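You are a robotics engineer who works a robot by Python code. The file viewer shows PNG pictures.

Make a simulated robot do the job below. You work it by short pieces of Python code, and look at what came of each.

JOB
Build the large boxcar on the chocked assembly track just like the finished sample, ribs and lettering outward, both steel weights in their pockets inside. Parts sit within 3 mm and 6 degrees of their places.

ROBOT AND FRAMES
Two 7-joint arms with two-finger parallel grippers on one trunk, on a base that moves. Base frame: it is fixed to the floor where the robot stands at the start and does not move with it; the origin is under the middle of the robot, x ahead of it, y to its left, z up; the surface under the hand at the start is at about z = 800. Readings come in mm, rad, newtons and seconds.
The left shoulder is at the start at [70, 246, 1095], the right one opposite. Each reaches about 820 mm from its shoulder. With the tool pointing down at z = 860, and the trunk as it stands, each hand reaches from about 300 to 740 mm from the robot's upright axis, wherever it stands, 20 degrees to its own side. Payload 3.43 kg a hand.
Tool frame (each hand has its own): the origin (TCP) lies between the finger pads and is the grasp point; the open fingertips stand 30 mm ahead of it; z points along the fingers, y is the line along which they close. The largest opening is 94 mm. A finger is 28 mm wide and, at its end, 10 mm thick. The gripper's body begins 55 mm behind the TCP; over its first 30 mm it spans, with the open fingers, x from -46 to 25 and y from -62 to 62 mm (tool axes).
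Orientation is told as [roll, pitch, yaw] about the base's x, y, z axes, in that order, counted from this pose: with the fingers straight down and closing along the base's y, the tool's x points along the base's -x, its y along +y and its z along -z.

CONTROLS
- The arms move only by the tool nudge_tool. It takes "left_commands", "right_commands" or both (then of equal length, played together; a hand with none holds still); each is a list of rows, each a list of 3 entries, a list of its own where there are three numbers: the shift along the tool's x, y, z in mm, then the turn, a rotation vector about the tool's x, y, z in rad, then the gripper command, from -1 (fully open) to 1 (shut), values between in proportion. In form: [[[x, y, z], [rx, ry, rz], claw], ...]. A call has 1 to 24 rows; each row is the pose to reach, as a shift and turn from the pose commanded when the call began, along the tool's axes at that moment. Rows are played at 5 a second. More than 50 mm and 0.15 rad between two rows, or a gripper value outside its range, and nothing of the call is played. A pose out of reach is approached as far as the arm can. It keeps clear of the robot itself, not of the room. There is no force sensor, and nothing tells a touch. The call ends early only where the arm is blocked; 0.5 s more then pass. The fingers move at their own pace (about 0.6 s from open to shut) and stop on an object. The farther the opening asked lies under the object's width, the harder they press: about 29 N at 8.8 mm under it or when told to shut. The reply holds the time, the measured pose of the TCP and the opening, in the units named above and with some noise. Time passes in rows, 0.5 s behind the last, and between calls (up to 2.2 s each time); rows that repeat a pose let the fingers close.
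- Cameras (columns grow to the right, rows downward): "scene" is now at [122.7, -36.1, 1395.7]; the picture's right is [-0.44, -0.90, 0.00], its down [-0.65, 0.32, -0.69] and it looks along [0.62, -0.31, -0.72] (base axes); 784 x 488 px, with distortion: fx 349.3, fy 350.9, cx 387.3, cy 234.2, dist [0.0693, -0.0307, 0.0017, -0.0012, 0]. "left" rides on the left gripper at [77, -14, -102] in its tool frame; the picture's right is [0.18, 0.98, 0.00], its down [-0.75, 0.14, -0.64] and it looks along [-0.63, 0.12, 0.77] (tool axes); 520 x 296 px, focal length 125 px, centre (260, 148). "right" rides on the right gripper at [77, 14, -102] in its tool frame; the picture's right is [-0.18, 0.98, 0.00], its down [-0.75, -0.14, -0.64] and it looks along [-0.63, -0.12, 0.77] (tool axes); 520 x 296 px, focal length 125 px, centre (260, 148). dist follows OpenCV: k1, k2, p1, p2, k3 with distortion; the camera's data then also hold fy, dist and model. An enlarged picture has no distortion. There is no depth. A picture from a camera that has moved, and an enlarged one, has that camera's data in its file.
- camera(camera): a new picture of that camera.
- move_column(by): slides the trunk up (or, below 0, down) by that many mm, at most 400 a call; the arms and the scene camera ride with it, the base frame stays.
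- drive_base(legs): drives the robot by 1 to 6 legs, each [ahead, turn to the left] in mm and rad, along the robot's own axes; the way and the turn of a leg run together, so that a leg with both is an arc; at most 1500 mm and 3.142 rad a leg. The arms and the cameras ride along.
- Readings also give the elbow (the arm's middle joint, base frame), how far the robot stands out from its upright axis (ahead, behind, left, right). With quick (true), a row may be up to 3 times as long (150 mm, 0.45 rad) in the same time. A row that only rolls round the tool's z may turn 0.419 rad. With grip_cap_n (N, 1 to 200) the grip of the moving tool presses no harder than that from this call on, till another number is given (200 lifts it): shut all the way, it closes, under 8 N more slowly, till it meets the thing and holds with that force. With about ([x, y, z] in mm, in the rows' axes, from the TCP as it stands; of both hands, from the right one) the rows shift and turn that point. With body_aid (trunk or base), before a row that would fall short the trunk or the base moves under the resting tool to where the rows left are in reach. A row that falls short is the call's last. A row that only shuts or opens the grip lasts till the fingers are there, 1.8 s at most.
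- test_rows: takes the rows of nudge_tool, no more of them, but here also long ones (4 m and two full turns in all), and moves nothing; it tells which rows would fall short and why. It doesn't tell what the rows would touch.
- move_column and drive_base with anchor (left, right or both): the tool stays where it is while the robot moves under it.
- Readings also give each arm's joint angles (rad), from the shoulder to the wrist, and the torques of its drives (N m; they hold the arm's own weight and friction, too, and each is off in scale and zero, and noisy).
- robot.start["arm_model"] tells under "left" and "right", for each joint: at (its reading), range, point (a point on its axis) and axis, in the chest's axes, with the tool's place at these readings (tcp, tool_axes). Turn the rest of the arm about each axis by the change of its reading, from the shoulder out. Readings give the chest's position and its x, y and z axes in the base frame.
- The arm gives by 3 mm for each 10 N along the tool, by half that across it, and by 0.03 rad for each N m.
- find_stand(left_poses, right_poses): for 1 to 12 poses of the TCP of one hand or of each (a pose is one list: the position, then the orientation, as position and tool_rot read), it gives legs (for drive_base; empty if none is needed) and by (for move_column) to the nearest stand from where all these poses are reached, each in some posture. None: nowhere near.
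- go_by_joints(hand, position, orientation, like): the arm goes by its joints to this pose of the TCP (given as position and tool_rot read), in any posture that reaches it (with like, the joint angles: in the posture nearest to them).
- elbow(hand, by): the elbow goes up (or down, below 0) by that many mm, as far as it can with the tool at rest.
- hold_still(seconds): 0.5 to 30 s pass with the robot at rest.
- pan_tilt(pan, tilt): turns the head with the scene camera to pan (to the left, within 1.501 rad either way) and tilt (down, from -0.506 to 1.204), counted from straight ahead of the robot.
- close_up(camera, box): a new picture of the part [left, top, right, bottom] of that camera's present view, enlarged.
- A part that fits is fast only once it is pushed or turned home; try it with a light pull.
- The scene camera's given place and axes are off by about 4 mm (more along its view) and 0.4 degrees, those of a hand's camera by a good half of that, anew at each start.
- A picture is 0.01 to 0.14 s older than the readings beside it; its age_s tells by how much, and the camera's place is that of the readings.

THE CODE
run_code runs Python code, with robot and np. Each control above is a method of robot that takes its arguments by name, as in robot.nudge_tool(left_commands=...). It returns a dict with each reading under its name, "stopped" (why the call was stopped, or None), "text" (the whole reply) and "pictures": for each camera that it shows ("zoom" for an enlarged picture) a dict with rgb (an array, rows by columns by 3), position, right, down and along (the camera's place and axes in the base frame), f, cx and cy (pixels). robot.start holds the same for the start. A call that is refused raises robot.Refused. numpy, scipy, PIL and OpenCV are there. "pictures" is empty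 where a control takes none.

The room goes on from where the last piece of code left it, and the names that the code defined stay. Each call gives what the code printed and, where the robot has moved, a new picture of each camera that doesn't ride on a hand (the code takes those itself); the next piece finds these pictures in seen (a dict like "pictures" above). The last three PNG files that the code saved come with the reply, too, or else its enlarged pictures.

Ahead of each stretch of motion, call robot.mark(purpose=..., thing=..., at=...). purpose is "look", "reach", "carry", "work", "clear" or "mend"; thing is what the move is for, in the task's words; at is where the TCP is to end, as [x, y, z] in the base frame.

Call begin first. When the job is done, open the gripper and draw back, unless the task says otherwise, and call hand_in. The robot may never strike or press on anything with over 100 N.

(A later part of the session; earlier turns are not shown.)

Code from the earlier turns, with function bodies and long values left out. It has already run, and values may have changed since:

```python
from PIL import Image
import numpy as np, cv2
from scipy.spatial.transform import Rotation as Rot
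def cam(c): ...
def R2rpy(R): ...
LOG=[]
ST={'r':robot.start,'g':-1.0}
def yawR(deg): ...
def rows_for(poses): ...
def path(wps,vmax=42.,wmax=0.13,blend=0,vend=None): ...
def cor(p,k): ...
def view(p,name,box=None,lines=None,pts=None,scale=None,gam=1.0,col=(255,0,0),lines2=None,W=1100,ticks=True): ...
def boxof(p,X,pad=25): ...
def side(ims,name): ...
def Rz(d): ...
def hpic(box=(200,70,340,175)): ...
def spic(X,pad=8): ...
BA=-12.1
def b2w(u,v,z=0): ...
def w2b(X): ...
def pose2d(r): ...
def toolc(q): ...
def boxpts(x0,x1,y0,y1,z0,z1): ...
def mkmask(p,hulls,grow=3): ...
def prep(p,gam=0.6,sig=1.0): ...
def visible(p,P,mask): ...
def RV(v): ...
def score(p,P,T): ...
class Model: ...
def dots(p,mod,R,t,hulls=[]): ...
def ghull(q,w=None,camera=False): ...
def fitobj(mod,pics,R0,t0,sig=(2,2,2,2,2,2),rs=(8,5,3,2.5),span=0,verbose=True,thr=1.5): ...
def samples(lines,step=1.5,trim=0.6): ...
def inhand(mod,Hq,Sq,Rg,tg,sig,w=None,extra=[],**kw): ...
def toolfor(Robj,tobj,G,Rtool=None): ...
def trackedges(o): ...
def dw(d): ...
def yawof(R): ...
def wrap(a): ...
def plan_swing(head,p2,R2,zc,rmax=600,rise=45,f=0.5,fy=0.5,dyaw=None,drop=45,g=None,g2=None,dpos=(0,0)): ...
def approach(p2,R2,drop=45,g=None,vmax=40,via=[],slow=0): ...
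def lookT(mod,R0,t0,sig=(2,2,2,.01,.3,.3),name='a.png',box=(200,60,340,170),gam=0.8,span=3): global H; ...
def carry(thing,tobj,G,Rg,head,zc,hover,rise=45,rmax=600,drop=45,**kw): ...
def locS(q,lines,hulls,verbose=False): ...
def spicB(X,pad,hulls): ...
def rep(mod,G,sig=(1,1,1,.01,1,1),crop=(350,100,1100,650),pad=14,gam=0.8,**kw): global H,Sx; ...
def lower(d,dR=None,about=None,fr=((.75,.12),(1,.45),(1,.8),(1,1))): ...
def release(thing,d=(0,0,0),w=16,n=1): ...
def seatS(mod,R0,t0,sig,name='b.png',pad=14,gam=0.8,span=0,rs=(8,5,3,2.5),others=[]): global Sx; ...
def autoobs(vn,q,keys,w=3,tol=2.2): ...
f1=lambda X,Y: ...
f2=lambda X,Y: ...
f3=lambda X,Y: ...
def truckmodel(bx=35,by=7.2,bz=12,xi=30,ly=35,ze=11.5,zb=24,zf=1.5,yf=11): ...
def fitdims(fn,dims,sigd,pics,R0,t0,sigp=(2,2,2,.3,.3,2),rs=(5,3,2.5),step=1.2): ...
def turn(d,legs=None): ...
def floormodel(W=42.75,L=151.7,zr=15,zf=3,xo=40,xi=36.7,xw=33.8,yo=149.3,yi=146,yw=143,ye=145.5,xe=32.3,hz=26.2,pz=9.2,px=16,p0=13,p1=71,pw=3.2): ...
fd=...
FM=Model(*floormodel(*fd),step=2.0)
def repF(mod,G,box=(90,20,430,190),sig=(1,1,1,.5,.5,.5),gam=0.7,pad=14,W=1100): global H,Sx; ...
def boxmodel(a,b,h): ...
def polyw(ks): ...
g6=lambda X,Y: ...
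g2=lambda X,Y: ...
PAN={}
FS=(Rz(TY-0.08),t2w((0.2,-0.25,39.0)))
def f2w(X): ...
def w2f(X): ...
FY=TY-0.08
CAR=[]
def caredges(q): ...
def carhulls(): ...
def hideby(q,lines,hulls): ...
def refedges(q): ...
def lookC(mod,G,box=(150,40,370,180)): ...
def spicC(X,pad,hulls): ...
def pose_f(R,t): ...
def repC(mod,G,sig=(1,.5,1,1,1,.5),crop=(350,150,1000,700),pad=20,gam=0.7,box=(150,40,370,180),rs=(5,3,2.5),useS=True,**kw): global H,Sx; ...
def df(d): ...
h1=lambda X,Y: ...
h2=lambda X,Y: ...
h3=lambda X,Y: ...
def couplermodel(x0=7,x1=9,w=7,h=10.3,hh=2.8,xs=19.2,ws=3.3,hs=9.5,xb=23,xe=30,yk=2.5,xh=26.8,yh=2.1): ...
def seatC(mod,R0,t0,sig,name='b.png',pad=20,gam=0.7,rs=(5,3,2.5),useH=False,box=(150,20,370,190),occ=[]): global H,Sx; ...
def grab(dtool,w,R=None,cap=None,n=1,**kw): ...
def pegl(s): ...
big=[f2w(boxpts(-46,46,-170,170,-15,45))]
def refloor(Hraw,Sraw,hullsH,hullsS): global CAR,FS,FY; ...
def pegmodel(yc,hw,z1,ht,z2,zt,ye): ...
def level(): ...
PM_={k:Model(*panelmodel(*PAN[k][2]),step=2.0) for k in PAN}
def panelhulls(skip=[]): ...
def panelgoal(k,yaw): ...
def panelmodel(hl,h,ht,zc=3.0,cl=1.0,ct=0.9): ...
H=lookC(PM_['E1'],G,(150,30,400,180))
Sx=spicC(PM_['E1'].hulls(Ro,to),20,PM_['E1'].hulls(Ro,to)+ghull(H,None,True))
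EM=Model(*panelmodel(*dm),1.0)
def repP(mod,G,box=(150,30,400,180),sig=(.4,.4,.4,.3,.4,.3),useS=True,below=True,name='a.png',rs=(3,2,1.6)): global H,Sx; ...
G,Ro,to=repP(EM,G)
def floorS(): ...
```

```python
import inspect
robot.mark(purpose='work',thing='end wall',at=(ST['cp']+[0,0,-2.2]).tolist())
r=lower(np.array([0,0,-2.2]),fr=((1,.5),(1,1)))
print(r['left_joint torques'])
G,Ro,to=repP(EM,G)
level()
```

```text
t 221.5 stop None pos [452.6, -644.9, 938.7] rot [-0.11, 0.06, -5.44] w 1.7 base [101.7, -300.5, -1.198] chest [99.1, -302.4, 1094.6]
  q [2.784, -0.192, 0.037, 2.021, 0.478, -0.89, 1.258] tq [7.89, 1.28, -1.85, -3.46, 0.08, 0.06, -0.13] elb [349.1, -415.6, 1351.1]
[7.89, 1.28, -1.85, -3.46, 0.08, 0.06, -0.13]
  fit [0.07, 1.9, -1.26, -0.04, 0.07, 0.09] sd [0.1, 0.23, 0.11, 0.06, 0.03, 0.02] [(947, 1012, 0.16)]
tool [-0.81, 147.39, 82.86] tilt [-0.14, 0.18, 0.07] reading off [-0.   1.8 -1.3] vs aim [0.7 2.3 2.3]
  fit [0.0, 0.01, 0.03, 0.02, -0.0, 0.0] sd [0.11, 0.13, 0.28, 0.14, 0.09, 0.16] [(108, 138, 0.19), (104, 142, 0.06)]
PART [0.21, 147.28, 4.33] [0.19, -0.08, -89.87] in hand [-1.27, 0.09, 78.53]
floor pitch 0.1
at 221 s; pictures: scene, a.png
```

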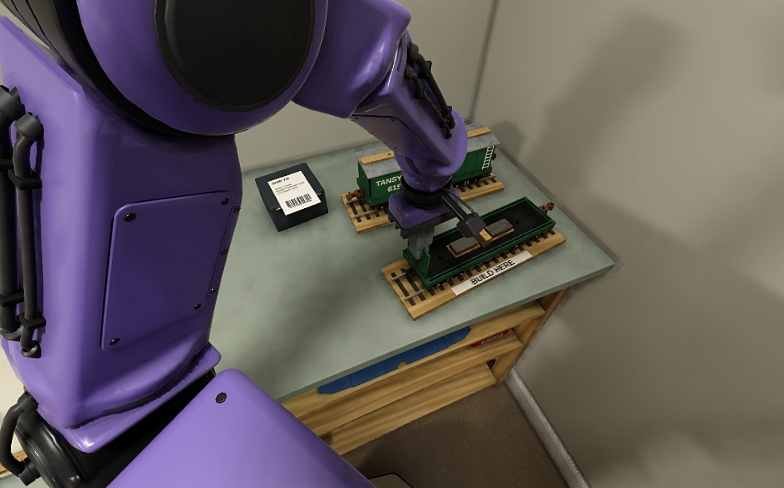

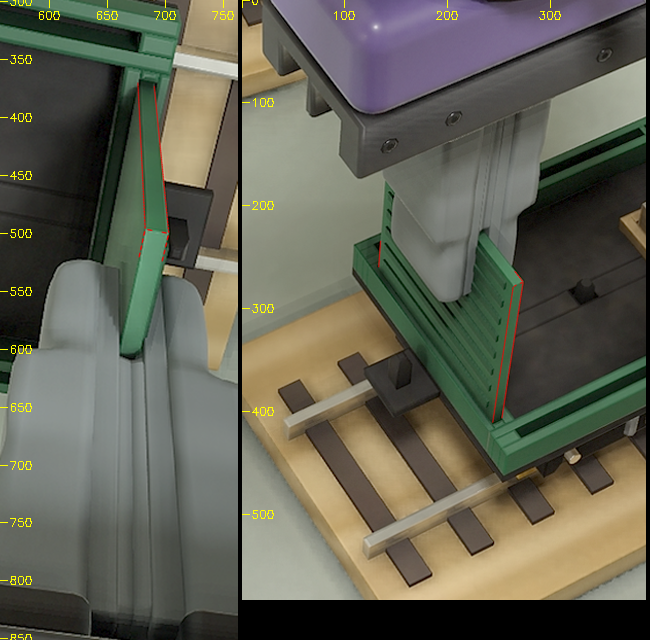

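```python
r=release('end wall',d=(0,0,1.5),w=20)
H=lookC(EM,G,(150,30,400,180)); 
Sx=spicC(EM.hulls(Ro,to),20,EM.hulls(Ro,to)+ghull(H,None,True))
def seatP(mod,Ro,to,H,Sx,name='a.png',sig=(.5,.5,1,.5,1.5,.3),useH=True):
    zc=15.3-w2f(to)[2]; keep=mod.P[:,2]>zc
    m2=Model(mod.lines,mod.solids); m2.P,m2.T=mod.P[keep],mod.T[keep]
    def occl(q):
        o_=np.array(q['position']); dq=np.linalg.norm(to-o_)
        return [h for h in carhulls() if np.linalg.norm(h.mean(0)-o_)<dq+10 and np.ptp(h[:,2])>50]
    pics=([(H,ghull(H)+occl(H))] if useH else [])+[(Sx,ghull(H,None,True)+occl(Sx))]
    Ro,to=fitobj(m2,pics,Ro,to,sig=sig,rs=(4,3,2,1.6)); print('SEAT',*pose_f(Ro,to))
    side([view(p,None,boxof(p,mod.hulls(Ro,to),50),dots(p,m2,Ro,to,h),W=750,gam=0.6) for p,h in pics],name)
    return Ro,to
RE1,tE1=seatP(EM,Ro,to,H,Sx)
```

```text
t 222.4 stop None pos [453.2, -645.7, 938.3] rot [-0.11, 0.06, -5.44] w 19.7 base [101.7, -300.5, -1.198] chest [99.4, -302.9, 1094.5]
  q [2.782, -0.194, 0.037, 2.023, 0.478, -0.885, 1.257] tq [11.48, 0.97, -2.57, -4.99, 0.06, -0.28, -0.05] elb [353.2, -414.2, 1347.6]
  fit [-0.33, 0.83, -0.49, -0.13, -0.03, 0.1] sd [0.11, 0.24, 0.12, 0.06, 0.03, 0.02] [(904, 970, 0.17)]
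tool [-0.87, 147.22, 81.23] tilt [-0.17, 0.15, 0.05] reading off [-0.3  0.6 -0.5] vs aim [ 0.7  2.1 -0.8]
  fit [0.14, 0.32, -0.13, 0.05, -0.33, -0.18] sd [0.2, 0.27, 0.87, 0.28, 0.17, 0.21] [(49, 302, 0.61), (24, 124, 0.63)]
SEAT [0.53, 147.14, 4.19] [0.23, -0.41, -90.05]
at 222 s; pictures: scene, a.png
```

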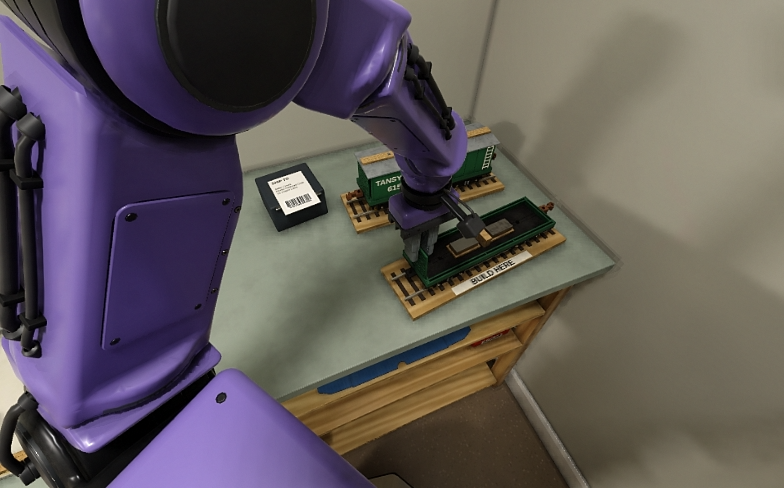

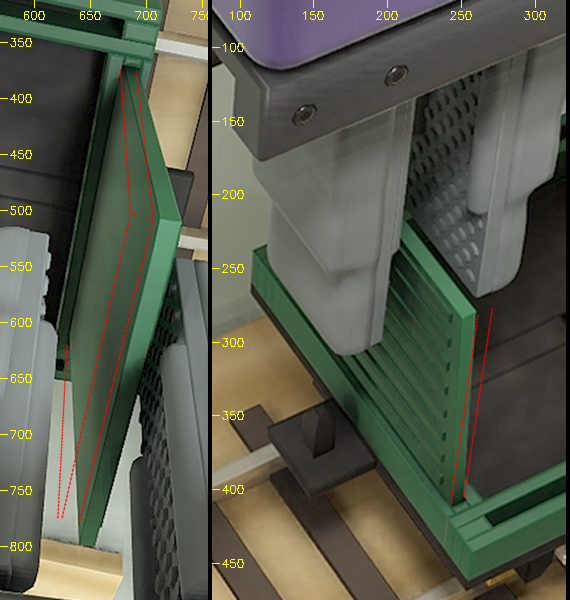

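```python
def seatP(mod,Ro,to,H,Sx,name='a.png',sig=(.5,.5,1,.5,1.5,.3),useH=True,search=True):
    zc=15.3-w2f(to)[2]+1; keep=mod.P[:,2]>zc
    m2=Model(mod.lines,mod.solids); m2.P,m2.T=mod.P[keep],mod.T[keep]
    def occl(q):
        o_=np.array(q['position']); dq=np.linalg.norm(to-o_)
        return [h for h in carhulls() if np.linalg.norm(h.mean(0)-o_)<dq+10 and np.ptp(h[:,2])>50]
    pics=([(H,ghull(H)+occl(H))] if useH else [])+[(Sx,ghull(H,None,True)+occl(Sx))]
    if search:
        it=[]
        for p,h in pics:
            prep(p); v=m2.vis(p,Ro,to); P,T=m2.P[v],m2.T[v]; v=visible(p,P@Ro.T+to,mkmask(p,h,3)); it.append((p,P[v],T[v]))
        best=[]
        for a in np.arange(-6,6.1,0.4):
            for dz in np.arange(-3,1.1,0.5):
                R_=Ro@RV([0,a,0]); t_=to+Ro@[0,0,8]-R_@[0,0,8]+[0,0,dz]
                best.append((sum(score(p,P@R_.T+t_,T@R_.T) for p,P,T in it if len(P)>3),a,dz))
        _,a,dz=max(best); print('lean',round(a,1),'dz',dz); R_=Ro@RV([0,a,0]); to=to+Ro@[0,0,8]-R_@[0,0,8]+[0,0,dz]; Ro=R_
    Ro,to=fitobj(m2,pics,Ro,to,sig=sig,rs=(3,2,1.6)); print('SEAT',*pose_f(Ro,to),'top',w2f(to+Ro@[0,0,76]).round(2).tolist())
    side([view(p,None,boxof(p,mod.hulls(Ro,to),50),dots(p,m2,Ro,to,h),W=750,gam=0.6) for p,h in pics],name)
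    return Ro,to
RE1,tE1=seatP(EM,Ro,to,H,Sx)
```

```text
lean -3.6 dz 0.0
  fit [-0.28, -0.04, 0.44, -0.04, 0.21, 0.02] sd [0.08, 0.14, 0.31, 0.16, 0.09, 0.05] [(222, 265, 0.22), (99, 123, 0.14)]
SEAT [0.17, 147.09, 4.77] [0.15, -3.46, -89.87] top [-0.03, 151.68, 80.63]
at 222 s; pictures: a.png
```

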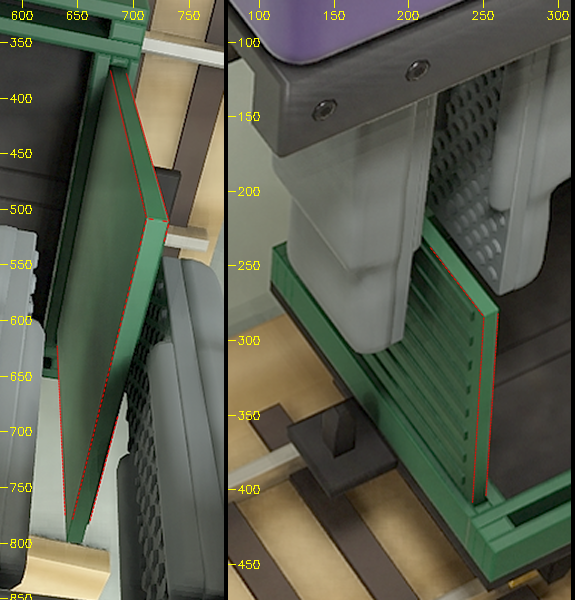

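```python
CAR.append((EM,RE1,tE1))
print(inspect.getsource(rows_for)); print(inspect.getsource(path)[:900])
print({k:(np.round(w2b(v[1]),1).tolist(),np.round(v[2],1).tolist()) for k,v in PAN.items()})
pg,Rg=panelgoal('E2',BA-90)
p0=ST['cp']
wps=[(p0+[0,0,55],None,None),(pg+[0,0,60],Rg,None),(pg,Rg,None)]
ps=path(wps,blend=0.8)
print(len(ps))
r=robot.test_rows(left_commands=rows_for(ps[:24])); print(r['text'])
```

```text
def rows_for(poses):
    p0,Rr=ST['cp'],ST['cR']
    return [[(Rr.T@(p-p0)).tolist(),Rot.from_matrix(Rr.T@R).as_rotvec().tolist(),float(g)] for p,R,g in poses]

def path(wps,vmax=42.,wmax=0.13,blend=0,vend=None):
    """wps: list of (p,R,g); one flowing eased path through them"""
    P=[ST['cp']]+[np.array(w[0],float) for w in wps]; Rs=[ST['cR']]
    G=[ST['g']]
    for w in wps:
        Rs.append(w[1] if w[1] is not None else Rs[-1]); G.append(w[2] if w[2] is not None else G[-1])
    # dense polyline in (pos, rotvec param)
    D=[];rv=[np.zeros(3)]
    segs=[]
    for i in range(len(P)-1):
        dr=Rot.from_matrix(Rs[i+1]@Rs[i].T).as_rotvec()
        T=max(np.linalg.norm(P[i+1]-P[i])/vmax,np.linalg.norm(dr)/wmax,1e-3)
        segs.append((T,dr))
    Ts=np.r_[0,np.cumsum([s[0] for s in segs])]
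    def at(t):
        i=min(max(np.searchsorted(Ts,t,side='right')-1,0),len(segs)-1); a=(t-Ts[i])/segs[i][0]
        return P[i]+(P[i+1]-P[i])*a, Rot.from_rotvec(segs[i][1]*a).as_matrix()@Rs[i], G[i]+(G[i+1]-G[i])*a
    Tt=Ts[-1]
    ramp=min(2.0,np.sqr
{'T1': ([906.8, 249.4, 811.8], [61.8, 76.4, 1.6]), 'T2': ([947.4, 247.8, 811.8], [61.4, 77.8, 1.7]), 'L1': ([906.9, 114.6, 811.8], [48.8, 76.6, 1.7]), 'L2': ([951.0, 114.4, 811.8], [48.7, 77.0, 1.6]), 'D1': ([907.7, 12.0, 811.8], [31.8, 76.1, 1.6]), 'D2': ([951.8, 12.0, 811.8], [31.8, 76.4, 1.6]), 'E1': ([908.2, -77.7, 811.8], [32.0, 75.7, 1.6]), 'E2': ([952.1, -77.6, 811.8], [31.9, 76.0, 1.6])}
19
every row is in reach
at 222 s; pictures: scene
```

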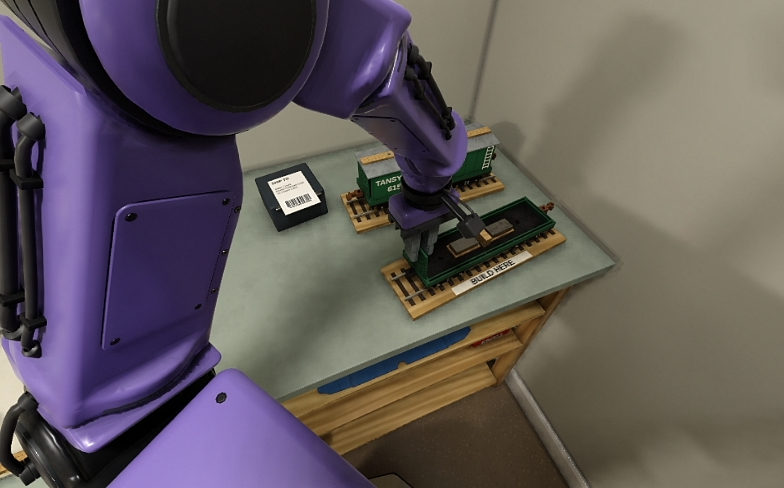

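```python
robot.mark(purpose='reach',thing='second end wall',at=pg.tolist())
r=approach(pg,Rg,drop=62,via=[(p0+[0,0,58],None,None)],slow=3)
Rl,gl=lookT(PM_['E2'],*PAN['E2'][:2],sig=(2,2,1,.2,1,.4),box=(170,30,370,190))
```

```text
t 227.0 stop None pos [914.2, -274.2, 888.6] rot [0.0, -0.11, -102.04] w 19.7 base [101.7, -300.5, -1.198] chest [100.3, -301.9, 1095.4]
  q [2.587, 0.881, -0.956, 1.115, 0.394, -1.211, -1.48] tq [6.04, -15.04, -1.23, -5.82, -0.06, -0.12, -0.07] elb [613.1, -282.8, 1227.2]
  fit [2.51, -0.28, 0.4, 0.05, -0.79, -0.18] sd [0.13, 0.66, 0.9, 0.2, 0.1, 0.11] [(118, 135, 0.36)]
part in tool [-0.39, 0.67, 76.85] yaw off -0.17 tool vs aim [ 2.4 -0.4 -0.7] [-0.21, 0.02, -101.98]
at 227 s; pictures: scene, a.png
```

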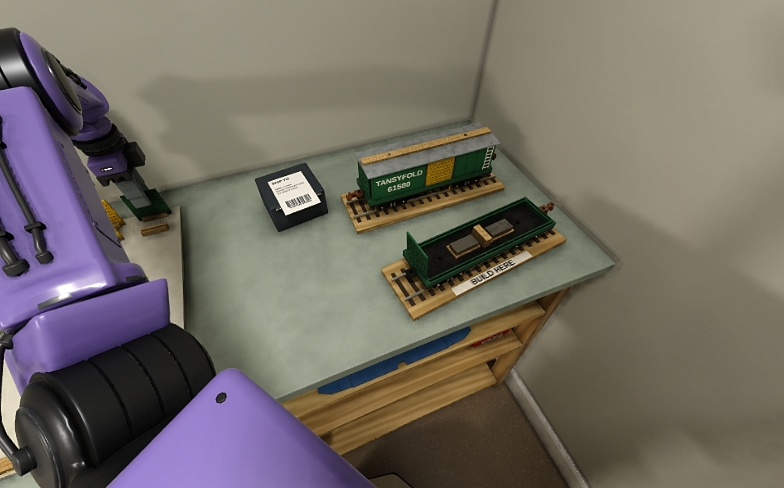

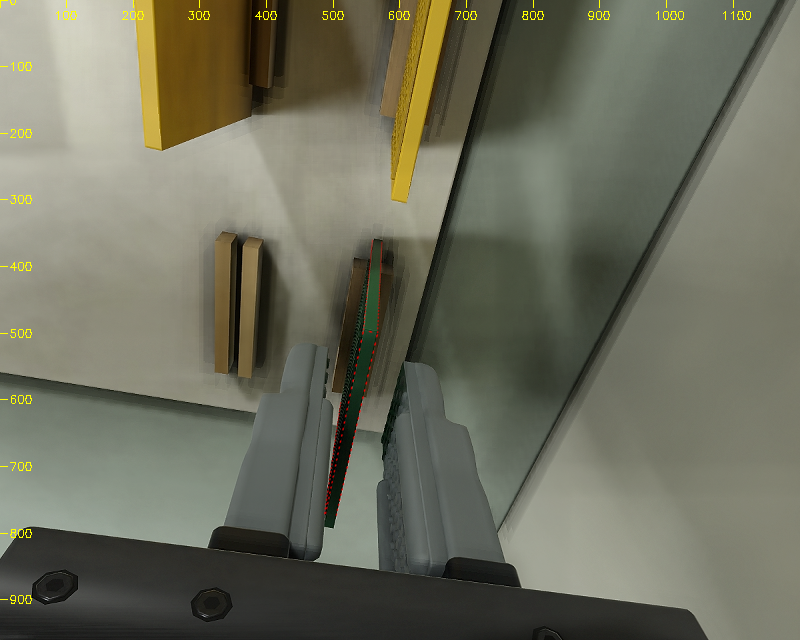

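```python
r=grab((gl[0]*0.5,gl[1],0),14,R=Rg)
def gripP(mod,Rg,z=77.5,name='a.png'):
    global H
    H=hpic((170,30,370,190)); H['w']=ST['r']['left_gripper_width']
    Gp=(Rg.T@Rz(BA),np.array([0,0,z]))
    G=inhand(mod,H,None,*Gp,sig=(.5,1.5,1.5,.3,.6,.5),rs=(5,3,2))
    Ro,to=H['R']@G[0],H['t']+H['R']@G[1]
    view(H,name,None,dots(H,mod,Ro,to,ghull(H)),W=800,gam=0.7); return G
G=gripP(EM,Rg,77)
print(robot.start['arm_model']['left'] if False else [j['range'] for j in robot.start['arm_model']['left']['joints']] if 'joints' in robot.start['arm_model']['left'] else robot.start['arm_model']['left'])
def testat(head,wps,dpos=(0,0)):
    c,h=pose2d(ST['r']); c=np.r_[c,0]; Rr=Rz(h-(head+BA)); c2=c+b2w(*dpos)
    ps=[(Rr@(np.array(p)-c2)+c,Rr@R,1.0) for p,R in wps]
    print(head,robot.test_rows(left_commands=rows_for(ps))['text'])
Rp_=yawR(FY); pp=f2w([0,-147.7,82])
for hd in (-70,-78,-85):
    testat(hd,[(pp+[0,0,110],yawR(-50+hd+56)),(pp+[0,0,110],Rp_),(pp,Rp_)])
```

```text
t 228.0 stop None pos [914.6, -274.6, 888.4] rot [0.0, -0.11, -102.04] w 1.7 base [101.7, -300.5, -1.198] chest [100.1, -301.9, 1095.4]
  q [2.585, 0.883, -0.953, 1.112, 0.394, -1.213, -1.478] tq [5.82, -14.88, -1.36, -6.22, 0.02, -0.33, -0.04] elb [612.2, -280.4, 1227.4]
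  fit [0.34, -0.16, -0.71, -0.0, -0.14, 0.14] sd [0.13, 0.37, 1.12, 0.2, 0.09, 0.25] [(171, 193, 0.26)]
  in hand [-0.16, 0.34, 77.71] [-0.0, -0.14, 0.14]
{'at': [2.40698, -0.15411, 0.55397, 0.96395, 0.28972, -1.77273, 1.09362], 'range': [[-1.15192, 2.96706], [-0.40143, 2.56563], [-2.56563, 2.56563], [0.03491, 2.51327], [-2.86234, 2.86234], [-2.86234, 2.86234], [-3.00197, 3.00197]], 'point': [[69.8, 177.2, 0.1], [69.8, 246.4, 0.0], [127.4, 233.1, 63.8], [278.7, 186.6, 193.7], [376.2, 136.6, 211.6], [570.0, 19.5, 189.1], [570.0, 19.5, 134.1]], 'axis': [[0.0, -1.0, 0.0001], [-0.7422, 0.0001, 0.6702], [-0.6623, 0.1533, -0.7334], [0.4779, 0.8403, -0.2559], [-0.8517, 0.5146, 0.0991], [-0.7694, -0.3977, 0.4998], [-0.0006, 0.0003, 1.0]], 'slides': [False, False, False, False, False, False, False], 'tcp': [570.1, 19.5, -0.9], 'tool_axes': [[-1.0, -0.0002, -0.0006], [-0.0002, 1.0, -0.0003], [0.0006, -0.0003, -1.0]]}
-70 every row is in reach
-78 every row is in reach
-85 every row is in reach
at 228 s; pictures: scene, a.png
```

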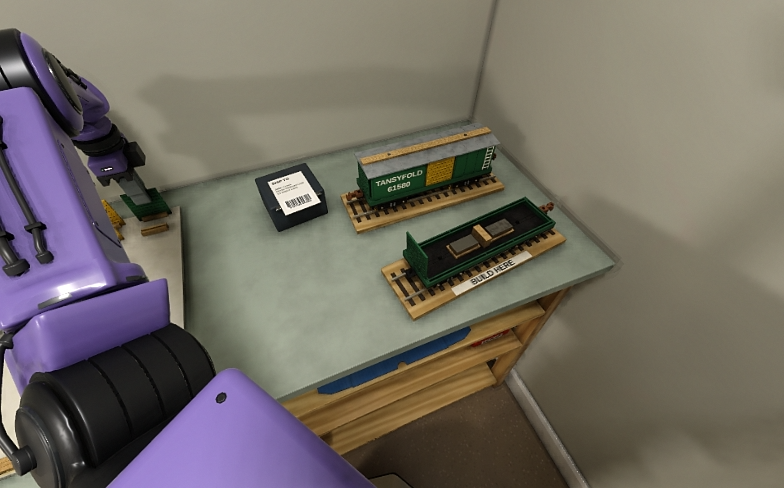

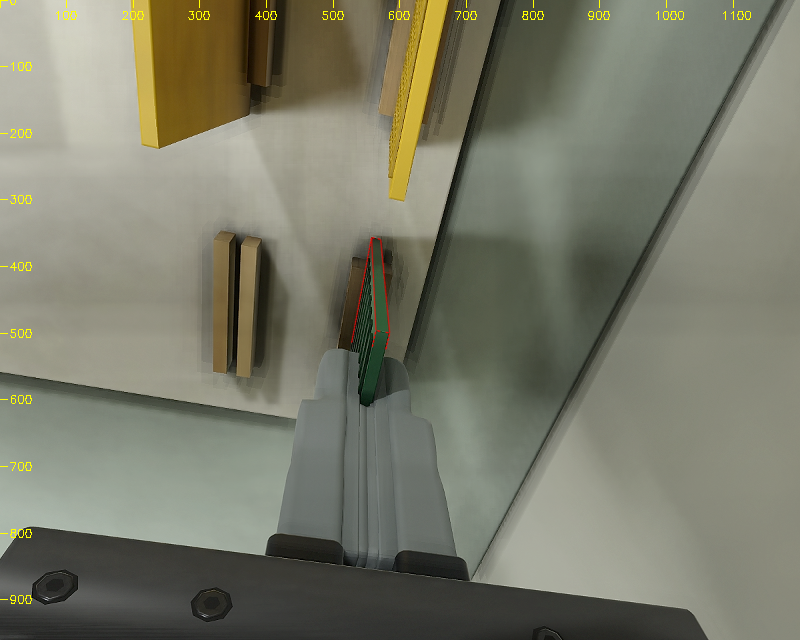

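```python
def placeR(G,Rpart):
    """tool orientation that puts the part at Rpart, and stays near the nominal"""
    return Rpart@G[0].T
Rpart=FS[0]@Rz(90)        # outer face (-x of the panel) toward the floor's -y
Rg2=placeR(G,Rpart); print(np.degrees(R2rpy(Rg2)))
tobj=f2w([0,-147.7,20])
pg2=carry('second end wall',tobj,G,Rg2,-80,1045,0,rise=55,rmax=620,f=0.6,fy=0.6)
r=approach(pg2,Rg2,drop=75,slow=3)
G,Ro,to=repP(EM,G)
```

```text
[-0.3 -0.1 -5.5]
robot frame: from [276.6 767.  889.8] mid [ 424.8  451.6 1045. ] to [625.3 349.2 954. ] yaw -34 by 120 turn -23.8
t 231.4 stop None pos [678.4, -528.7, 1043.1] rot [-0.06, -0.17, -30.14] w 1.7 base [101.7, -300.5, -1.198] chest [100.0, -302.0, 1095.7]
  q [2.665, -0.208, -0.806, 1.815, 0.915, -1.381, 0.131] tq [11.37, -3.56, -4.81, -5.78, 0.04, -0.27, -0.08] elb [374.3, -430.0, 1340.1]
t 233.7 stop None pos [534.5, -745.8, 1044.8] rot [-0.11, -0.06, -53.86] w 1.7 base [102.3, -300.1, -1.617] chest [100.2, -302.1, 1095.6]
  q [2.655, -0.216, -0.819, 1.815, 0.932, -1.388, 0.129] tq [10.67, -4.37, -4.95, -5.69, 0.09, -0.18, -0.04] elb [294.9, -531.9, 1341.6]
  bench u,v [ 161.3 -274.4] heading -80.4
  reading - aim [ 1.7  0.5 -0.2]
t 236.6 stop None pos [424.9, -939.1, 953.9] rot [-0.34, -0.11, -5.67] w 1.7 base [102.3, -300.1, -1.617] chest [99.9, -302.2, 1094.9]
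  q [2.131, -0.178, -0.656, 1.105, 1.1, -1.475, 1.438] tq [17.79, -1.26, -5.47, -5.33, 0.02, -0.12, -0.09] elb [297.2, -635.7, 1226.5]
  fit [-0.59, 3.28, -0.1, -0.22, -0.0, -0.02] sd [0.11, 0.17, 0.12, 0.04, 0.03, 0.02] [(1421, 1614, 0.17)]
tool [-0.91, -146.37, 97.92] tilt [-0.49, -0.12, -0.35] reading off [-0.6  2.9 -0.1] vs aim [-0.7  1.5  0.2]
  fit [-0.26, 0.09, -0.42, 0.01, 0.17, -0.06] sd [0.07, 0.09, 0.14, 0.11, 0.06, 0.14] [(187, 193, 0.15), (246, 334, 0.19)]
PART [-0.68, -146.96, 19.79] [-0.11, 0.52, 89.73] in hand [-0.07, 0.08, 78.13]
at 237 s; pictures: scene, a.png
```

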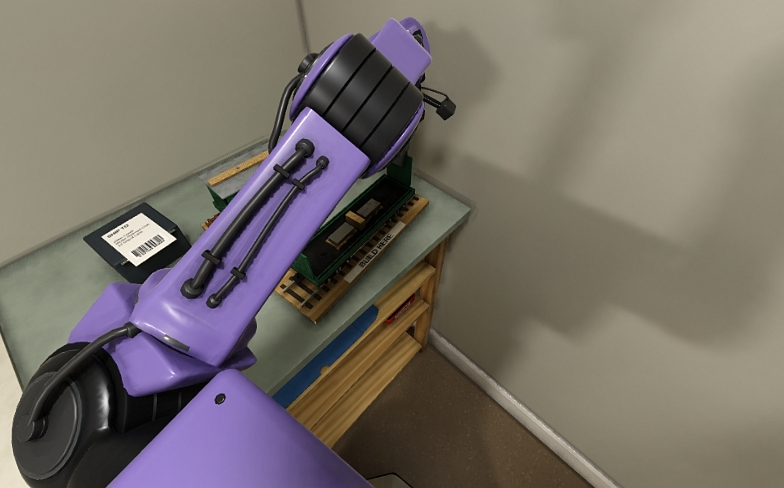

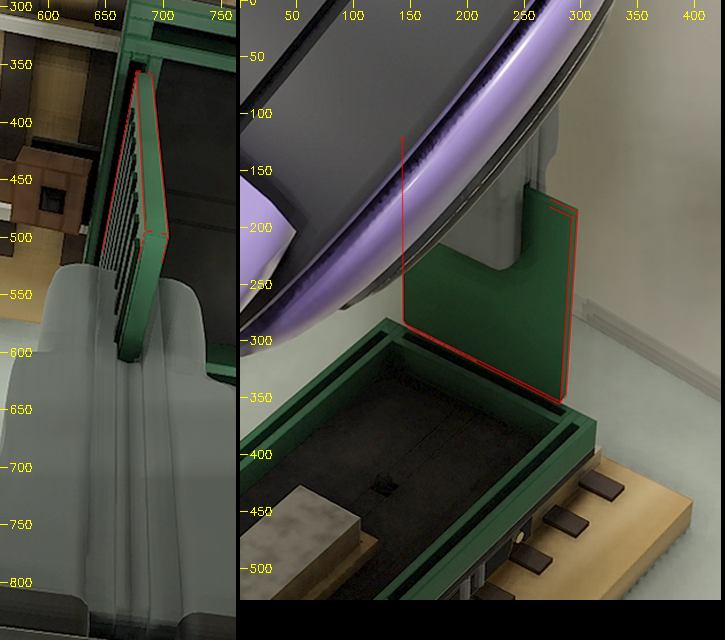

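```python
def aim(Ro,to,Rpart,tgt,gain=1.0,rgain=1.0,fr=((.75,.12),(1,.45),(1,.8),(1,1))):
    d=f2w(tgt)-to; d[:2]*=gain
    dR=Rot.from_rotvec(Rot.from_matrix(Rpart@Ro.T).as_rotvec()*rgain).as_matrix()
    return lower(d,dR,to,fr)
robot.mark(purpose='carry',thing='second end wall',at=(ST['cp']+[0,0,-16]).tolist())
r=aim(Ro,to,Rpart,[0,-147.55,15.6],0.85,0.8)
G,Ro,to=repP(EM,G)
```

```text
t 237.9 stop None pos [426.4, -940.4, 948.8] rot [0.0, 0.17, -5.21] w 1.7 base [102.3, -300.1, -1.617] chest [100.0, -302.2, 1094.9]
  q [2.115, -0.166, -0.653, 1.086, 1.1, -1.482, 1.454] tq [18.5, -2.2, -5.47, -4.74, 0.05, -0.13, -0.12] elb [300.4, -638.2, 1221.6]
  fit [-0.78, 0.88, 0.17, -0.18, -0.1, -0.07] sd [0.1, 0.19, 0.13, 0.04, 0.03, 0.01] [(1445, 1639, 0.16)]
tool [0.17, -148.65, 92.53] tilt [-0.05, 0.19, 0.18] reading off [-0.6  0.6  0.2] vs aim [-0.4  0.3 -1. ]
  fit [0.06, -0.36, -0.58, 0.03, 0.03, -0.05] sd [0.07, 0.09, 0.15, 0.11, 0.06, 0.14] [(187, 193, 0.18), (241, 273, 0.22)]
PART [0.34, -148.57, 13.82] [0.23, 0.11, 90.21] in hand [-0.43, 0.14, 78.7]
at 238 s; pictures: scene, a.png
```

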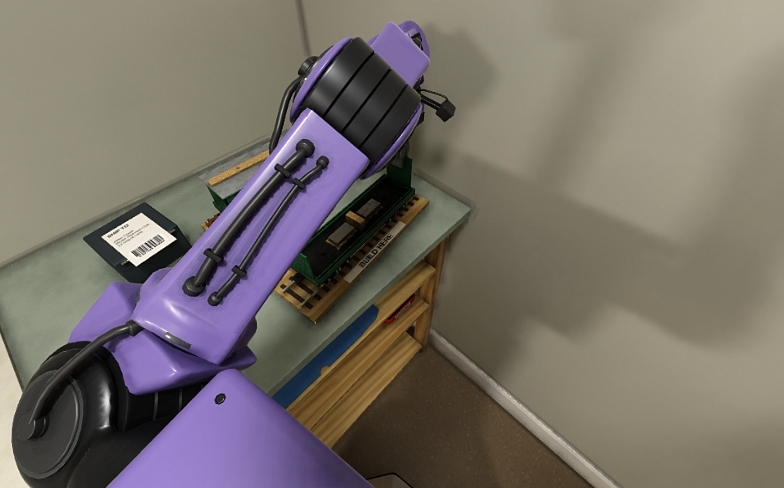

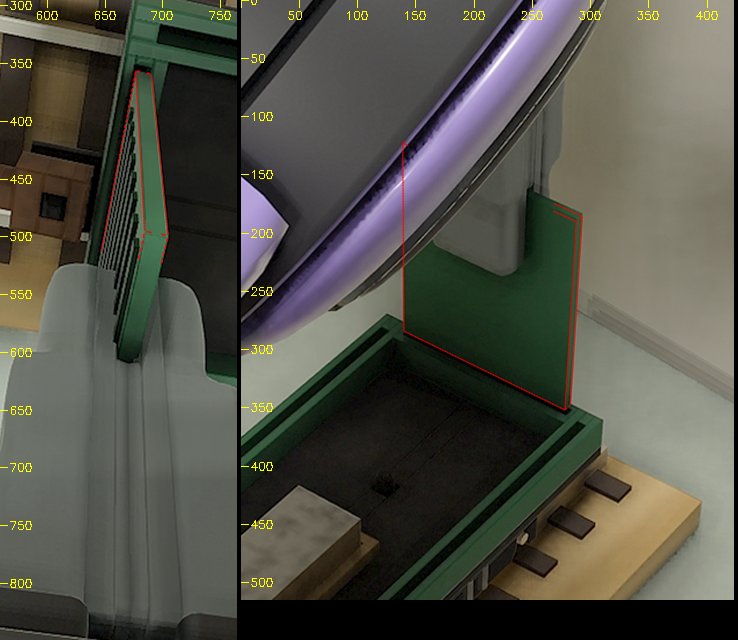

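```python
r=aim(Ro,to,Rpart,[0.1,-147.7,10.5],0.9,0.5)
G,Ro,to=repP(EM,G); level()
```

```text
t 238.8 stop None pos [426.4, -938.9, 946.9] rot [0.11, -0.34, -5.16] w 1.7 base [102.3, -300.1, -1.617] chest [99.8, -302.3, 1094.9]
  q [2.114, -0.175, -0.653, 1.096, 1.096, -1.473, 1.452] tq [17.37, -1.88, -5.38, -4.42, -0.17, -0.4, -0.12] elb [299.2, -641.9, 1222.9]
  fit [-1.46, 2.2, 0.95, -0.26, -0.07, 0.03] sd [0.1, 0.15, 0.1, 0.04, 0.03, 0.01] [(1456, 1578, 0.17)]
tool [-0.73, -147.42, 90.39] tilt [0.04, -0.19, 0.2] reading off [-1.3  1.8  1. ] vs aim [-0.9  0.8  0.2]
  fit [0.01, 0.25, 0.08, -0.05, -0.03, 0.16] sd [0.1, 0.1, 0.38, 0.12, 0.07, 0.17] [(143, 152, 0.11), (175, 234, 0.21)]
PART [-0.29, -147.21, 11.77] [-0.2, -0.01, 90.39] in hand [-0.18, 0.16, 78.62]
floor pitch -0.0
at 239 s; pictures: scene, a.png
```

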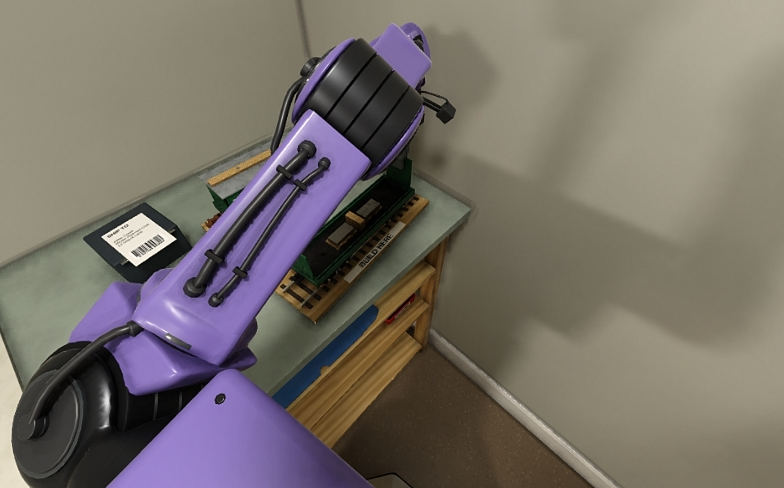

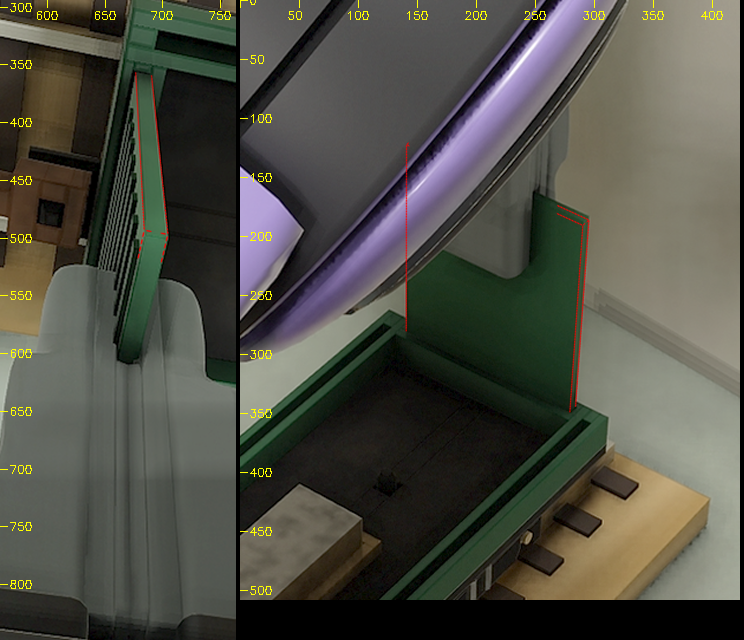

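```python
robot.mark(purpose='work',thing='second end wall',at=(ST['cp']+[0,0,-8.7]).tolist())
r=lower(df([0.1,-0.15,-8.7]),fr=((.5,.3),(1,.65),(1,.9),(1,1)))
G,Ro,to=repP(EM,G); level()
```

```text
t 239.8 stop None pos [425.9, -939.2, 938.2] rot [0.11, -0.34, -5.16] w 1.7 base [102.3, -300.1, -1.617] chest [100.0, -302.3, 1094.9]
  q [2.1, -0.173, -0.651, 1.098, 1.093, -1.45, 1.44] tq [17.94, -2.11, -5.09, -3.94, -0.08, -0.47, -0.06] elb [301.6, -642.1, 1222.9]
  fit [-1.23, 1.64, 0.36, -0.24, -0.09, -0.02] sd [0.09, 0.15, 0.1, 0.04, 0.03, 0.01] [(1420, 1521, 0.19)]
tool [-0.15, -147.6, 81.2] tilt [0.04, -0.21, 0.15] reading off [-1.1  1.2  0.4] vs aim [-0.4  0.8 -0.3]
  fit [-0.02, 0.11, 0.09, 0.06, 0.03, 0.05] sd [0.11, 0.12, 0.39, 0.14, 0.09, 0.18] [(128, 135, 0.1), (148, 207, 0.22)]
PART [0.22, -147.4, 2.67] [-0.16, 0.02, 90.4] in hand [-0.07, 0.14, 78.53]
floor pitch -0.0
at 240 s; pictures: scene, a.png
```

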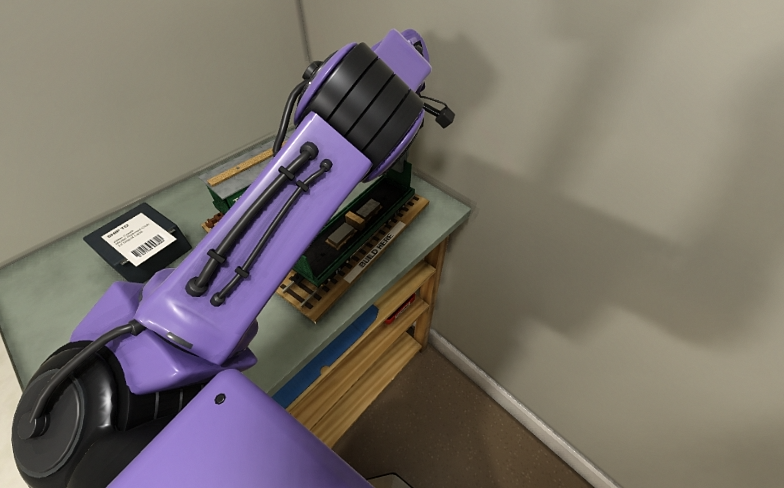

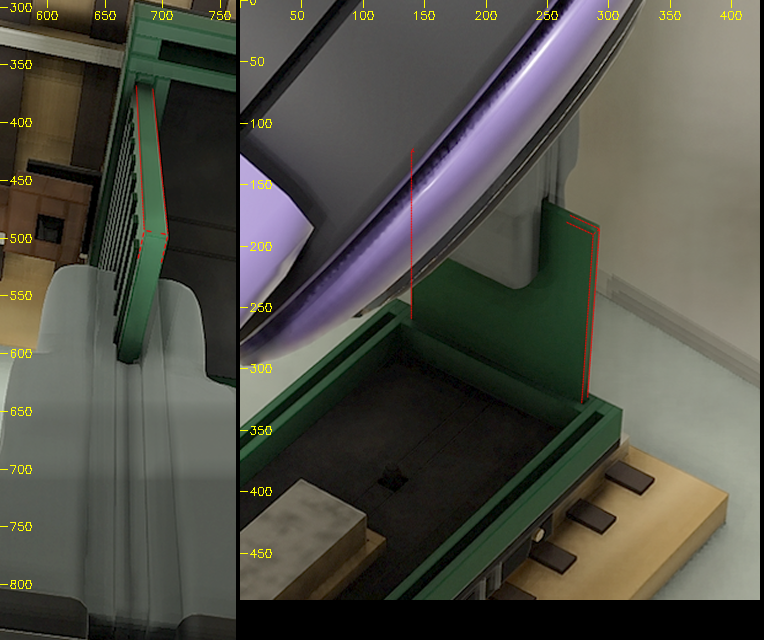

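```python
r=release('second end wall',w=20)
H=lookC(EM,G,(150,30,400,180)); Sx=spicC(EM.hulls(Ro,to),20,EM.hulls(Ro,to)+ghull(H,None,True))
RE2,tE2=seatP(EM,Ro,to,H,Sx)
print(fd)
```

```text
t 240.4 stop None pos [426.6, -939.4, 937.2] rot [0.11, -0.34, -5.27] w 20.0 base [102.3, -300.0, -1.617] chest [100.0, -302.1, 1094.9]
  q [2.1, -0.173, -0.651, 1.101, 1.091, -1.449, 1.438] tq [18.0, -1.58, -5.35, -5.25, 0.01, -0.29, -0.04] elb [300.3, -644.6, 1220.4]
  fit [-0.62, 2.0, 0.93, -0.16, -0.03, 0.04] sd [0.1, 0.2, 0.14, 0.05, 0.03, 0.02] [(1310, 1485, 0.18)]
tool [0.52, -146.83, 81.16] tilt [0.01, -0.23, 0.14] reading off [-0.6  1.7  0.9] vs aim [ 0.3  1.5 -0.3]
lean -4.4 dz 0.5
  fit [-0.3, 0.4, 0.41, 0.46, 0.14, -0.3] sd [0.11, 0.15, 0.2, 0.18, 0.09, 0.08] [(141, 225, 0.32), (145, 149, 0.2)]
SEAT [-0.18, -147.12, 3.58] [0.32, -4.23, 90.11] top [0.25, -152.73, 79.37]
[ 42.8 151.4  15.    3.5  40.2  36.6  34.  149.5 145.9 143.1 146.   32.3  26.    9.   16.   12.9  70.8   3.5]
at 240 s; pictures: scene, a.png
```

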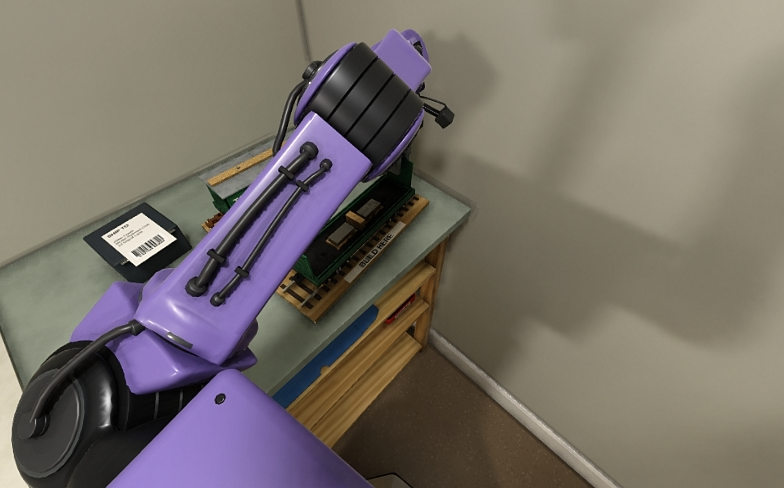

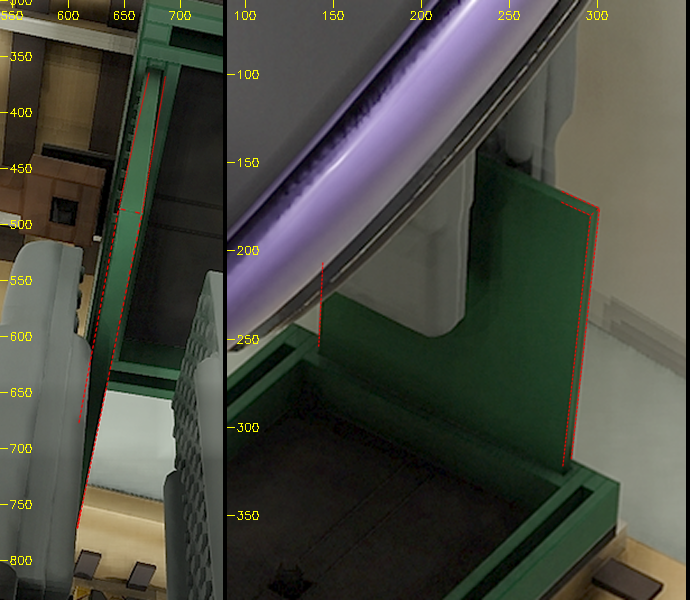

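```python
CAR.append((EM,RE2,tE2))
SLOT={'FT':(38.4,-83.5),'FD':(38.4,13.25),'FL':(38.4,96.8),'NL':(-38.4,-96.8),'ND':(-38.4,-13.25),'NT':(-38.4,83.5)}
for k,s in SLOT.items(): print(k,w2b(f2w([*s,0])).round(0))
def testat(head,wps,v0=None,u0=161,tag=''):
    c,h=pose2d(ST['r']); c=np.r_[c,0]; Rr=Rz(h-(head+BA)); c2=c if v0 is None else b2w(u0,v0,0)
    ps=[(Rr@(np.array(p)-c2)+c,Rr@R,1.0) for p,R in wps]
    print(tag,head,v0,robot.test_rows(left_commands=rows_for(ps))['text'][:300])
for k,yw in (('T1',78),('T2',-102),('L2',-102),('L1',78),('D1',78),('D2',-102)):
    pg,Rg=panelgoal(k,yw)
    for hd,v0 in ((-80,-100),(-90,-100),(-80,30),(-90,30),(-90,100)):
        sh=np.array([161,v0])+256*np.array([np.cos(np.radians(hd+74)),np.sin(np.radians(hd+74))]); dd=np.linalg.norm(w2b(pg)[:2]-sh)
        if 540<dd<640: testat(hd,[(b2w(600,v0-100,1040),yawR(0 if yw>0 else -60)),(pg+[0,0,100],Rg),(pg,Rg)],v0,tag=f'{k} d={dd:.0f}')
```

```text
FT [ 645. -761.  856.]
FD [ 633. -665.  856.]
FL [ 624. -582.  856.]
NL [ 570. -783.  856.]
ND [ 560. -700.  856.]
NT [ 549. -604.  856.]
T1 d=618 -80 -100 left hand would fall short: row 1, 2, 3 (row 1: joint 4 at its end (1 is at the shoulder); short by 46.0 mm and 0.017 rad; another posture of the arm reaches the last pose; with body_aid the robot looks for a place from which the rows are in reach)
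T1 d=549 -80 30 left hand would fall short: row 1, 2, 3 (row 1: joint 4 at its end (1 is at the shoulder); short by 46.0 mm and 0.017 rad; another posture of the arm reaches the last pose; with body_aid the robot looks for a place from which the rows are in reach)
T1 d=578 -90 30 left hand would fall short: row 1, 2, 3 (row 1: joint 4 at its end (1 is at the shoulder); short by 120.0 mm and 0.07 rad; another posture of the arm reaches the last pose; with body_aid the robot looks for a place from which the rows are in reach)
T1 d=546 -90 100 left hand would fall short: row 1, 2, 3 (row 1: joint 4 at its end (1 is at the shoulder); short by 120.0 mm and 0.07 rad; another posture of the arm reaches the last pose; with body_aid the robot looks for a place from which the rows are in reach)
T2 d=585 -80 30 left hand would fall short: row 1, 2, 3 (row 1: joint 4, 6 at its end (1 is at the shoulder); short by 46.0 mm and 0.087 rad; another posture of the arm reaches the last pose; with body_aid the robot looks for a place from which the rows are in reach)
T2 d=612 -90 30 left hand would fall short: row 1, 2, 3 (row 1: joint 4 at its end (1 is at the shoulder); short by 122.0 mm and 0.175 rad; another posture of the arm reaches the last pose; with body_aid the robot looks for a place from which the rows are in reach)
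T2 d=582 -90 100 left hand would fall short: row 1, 2, 3 (row 1: joint 4 at its end (1 is at the shoulder); short by 122.0 mm and 0.175 rad; another posture of the arm reaches the last pose; with body_aid the robot looks for a place from which the rows are in reach)
L2 d=587 -80 -100 left hand would fall short: row 1, 2, 3 (row 1: joint 4, 6 at its end (1 is at the shoulder); short by 46.0 mm and 0.087 rad; another posture of the arm reaches the last pose; with body_aid the robot looks for a place from which the rows are in reach)
L2 d=614 -90 -100 left hand would fall short: row 1, 2, 3 (row 1: joint 4 at its end (1 is at the shoulder); short by 122.0 mm and 0.175 rad; another posture of the arm reaches the last pose; with body_aid the robot looks for a place from which the rows are in reach)
L2 d=547 -80 30 left hand would fall short: row 1 (row 1: joint 4, 6 at its end (1 is at the shoulder); short by 46.0 mm and 0.087 rad; another posture of the arm reaches the last pose; with body_aid the robot looks for a place from which the rows are in reach)
L2 d=565 -90 30 left hand would fall short: row 1, 2, 3 (row 1: joint 4 at its end (1 is at the shoulder); short by 122.0 mm and 0.175 rad; another posture of the arm reaches the last pose; with body_aid the robot looks for a place from which the rows are in reach)
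L2 d=550 -90 100 left hand would fall short: row 1, 2, 3 (row 1: joint 4 at its end (1 is at the shoulder); short by 122.0 mm and 0.175 rad; another posture of the arm reaches the last pose; with body_aid the robot looks for a place from which the rows are in reach)
L1 d=547 -80 -100 left hand would fall short: row 1, 2, 3 (row 1: joint 4 at its end (1 is at the shoulder); short by 46.0 mm and 0.017 rad; another posture of the arm reaches the last pose; with body_aid the robot looks for a place from which the rows are in reach)
L1 d=575 -90 -100 left hand would fall short: row 1, 2, 3 (row 1: joint 4 at its end (1 is at the shoulder); short by 120.0 mm and 0.07 rad; another posture of the arm reaches the last pose; with body_aid the robot looks for a place from which the rows are in reach)
D2 d=554 -80 -100 left hand would fall short: row 1 (row 1: joint 4, 6 at its end (1 is at the shoulder); short by 46.0 mm and 0.087 rad; another posture of the arm reaches the last pose; with body_aid the robot looks for a place from which the rows are in reach)
D2 d=574 -90 -100 left hand would fall short: row 1, 2, 3 (row 1: joint 4 at its end (1 is at the shoulder); short by 122.0 mm and 0.175 rad; another posture of the arm reaches the last pose; with body_aid the robot looks for a place from which the rows are in reach)
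D2 d=547 -90 30 left hand would fall short: row 1, 2, 3 (row 1: joint 4 at its end (1 is at the shoulder); short by 122.0 mm and 0.175 rad; another posture of the arm reaches the last pose; with body_aid the robot looks for a place from which the rows are in reach)
D2 d=545 -90 100 left hand would fall short: row 1, 2 (row 1: joint 4 at its end (1 is at the shoulder); short by 122.0 mm and 0.175 rad; another posture of the arm reaches the last pose; with body_aid the robot looks for a place from which the rows are in reach)
at 240 s; pictures: scene
```

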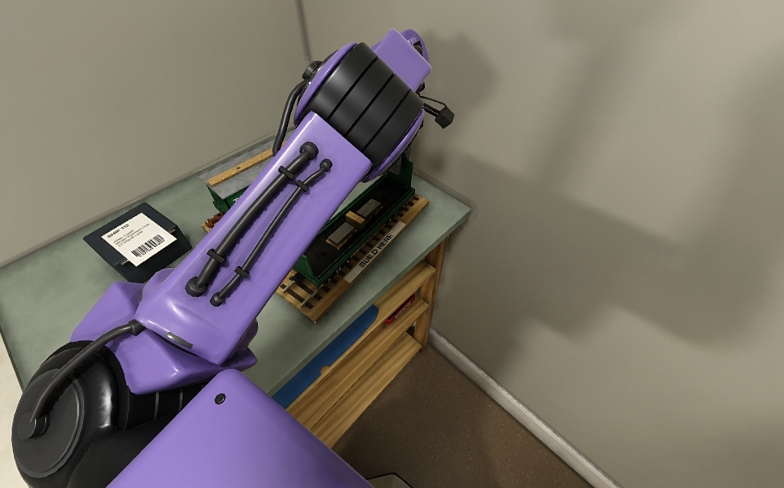

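```python
def shoulder(hd,v0,u0=161): return np.array([u0,v0])+256*np.array([np.cos(np.radians(hd+74)),np.sin(np.radians(hd+74))])
for k,yw in (('T1',78),('T2',-102),('L2',-102),('L1',78),('D1',78),('D2',-102)):
    pg,Rg=panelgoal(k,yw)
    for hd,v0 in ((-70,-100),(-80,-100),(-90,-100),(-80,30),(-90,30),(-90,100)):
        sh=shoulder(hd,v0); dd=np.linalg.norm(w2b(pg)[:2]-sh)
        if 540<dd<640: testat(hd,[(b2w(sh[0]+400,sh[1]-220,1040),yawR(20 if yw>0 else -60)),(pg+[0,0,100],Rg),(pg,Rg)],v0,tag=f'{k} d={dd:.0f}')
```

```text
T1 d=592 -70 -100 every row is in reach
T1 d=618 -80 -100 every row is in reach
T1 d=549 -80 30 every row is in reach
T1 d=578 -90 30 every row is in reach
T1 d=546 -90 100 every row is in reach
T2 d=625 -70 -100 left hand would fall short: row 2, 3 (row 2: joint 1, 3 at its end (1 is at the shoulder); short by 13.0 mm and 0.017 rad; another posture of the arm reaches the last pose; with body_aid the robot looks for a place from which the rows are in reach)
T2 d=585 -80 30 every row is in reach
T2 d=612 -90 30 left hand would fall short: row 2, 3 (row 2: joint 1, 3 at its end (1 is at the shoulder); short by 60.0 mm and 0.087 rad; another posture of the arm reaches the last pose; with body_aid the robot looks for a place from which the rows are in reach)
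T2 d=582 -90 100 every row is in reach
L2 d=569 -70 -100 every row is in reach
L2 d=587 -80 -100 every row is in reach
L2 d=614 -90 -100 left hand would fall short: row 2, 3 (row 2: joint 1, 3 at its end (1 is at the shoulder); short by 60.0 mm and 0.087 rad; another posture of the arm reaches the last pose; with body_aid the robot looks for a place from which the rows are in reach)
L2 d=547 -80 30 every row is in reach
L2 d=565 -90 30 every row is in reach
L2 d=550 -90 100 every row is in reach
L1 d=547 -80 -100 every row is in reach
L1 d=575 -90 -100 every row is in reach
D2 d=543 -70 -100 every row is in reach
D2 d=554 -80 -100 every row is in reach
D2 d=574 -90 -100 every row is in reach
D2 d=547 -90 30 every row is in reach
D2 d=545 -90 100 every row is in reach
at 240 s; pictures: scene
```

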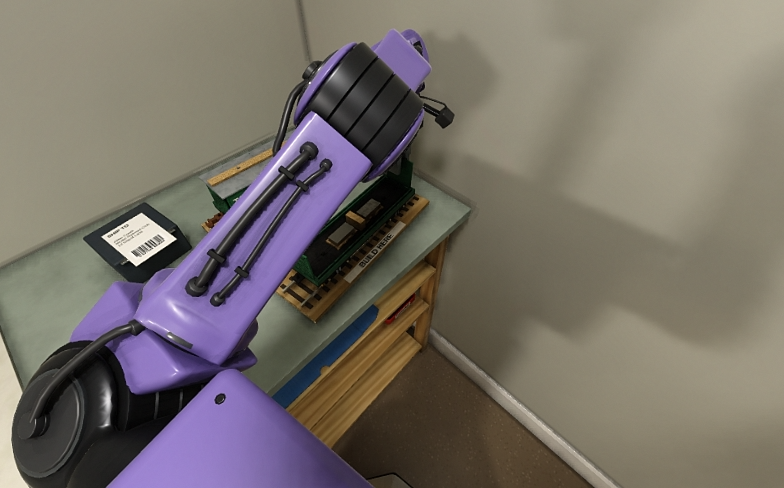

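```python
ims=[]
def floorring(u,v,r=300): return b2w(u,v,0)+np.c_[r*np.cos(np.linspace(0,6.283,60)),r*np.sin(np.linspace(0,6.283,60)),np.zeros(60)]
for nm in ('S0','S1','S3'):
    p=globals()[nm]
    print(nm,p['position'],p['along'],p['rgb'].shape)
    ims.append(view(p,None,None,[floorring(161,100)],W=784))
Image.fromarray(np.vstack([i[:488,:784] for i in ims])).save('a.png')
print([ (round(r['t'],1),np.round(w2b(np.r_[r['robot x, y, heading'][:2],0])[:2]).tolist(),round(np.degrees(r['robot x, y, heading'][2])-BA)) for i,r in enumerate(LOG) if i==0 or np.abs(np.array(r['robot x, y, heading'])-LOG[i-1]['robot x, y, heading']).max()>5 ])
```

```text
S0 [ 122.7  -36.1 1395.7] [ 0.6 -0.3 -0.7] (488, 784, 3)
S1 [ 122.5  -36.1 1395.7] [ 0.6 -0.3 -0.7] (488, 784, 3)
S3 [  40.7 -121.7 1393.1] [ 0.1 -0.7 -0.7] (488, 784, 3)
[(1.9, [2.0, 3.0], 12), (10.8, [-3.0, 1.0], -42), (13.7, [161.0, -274.0], -77), (94.3, [161.0, -272.0], -76), (187.2, [157.0, -272.0], -33)]
at 240 s; pictures: a.png
```

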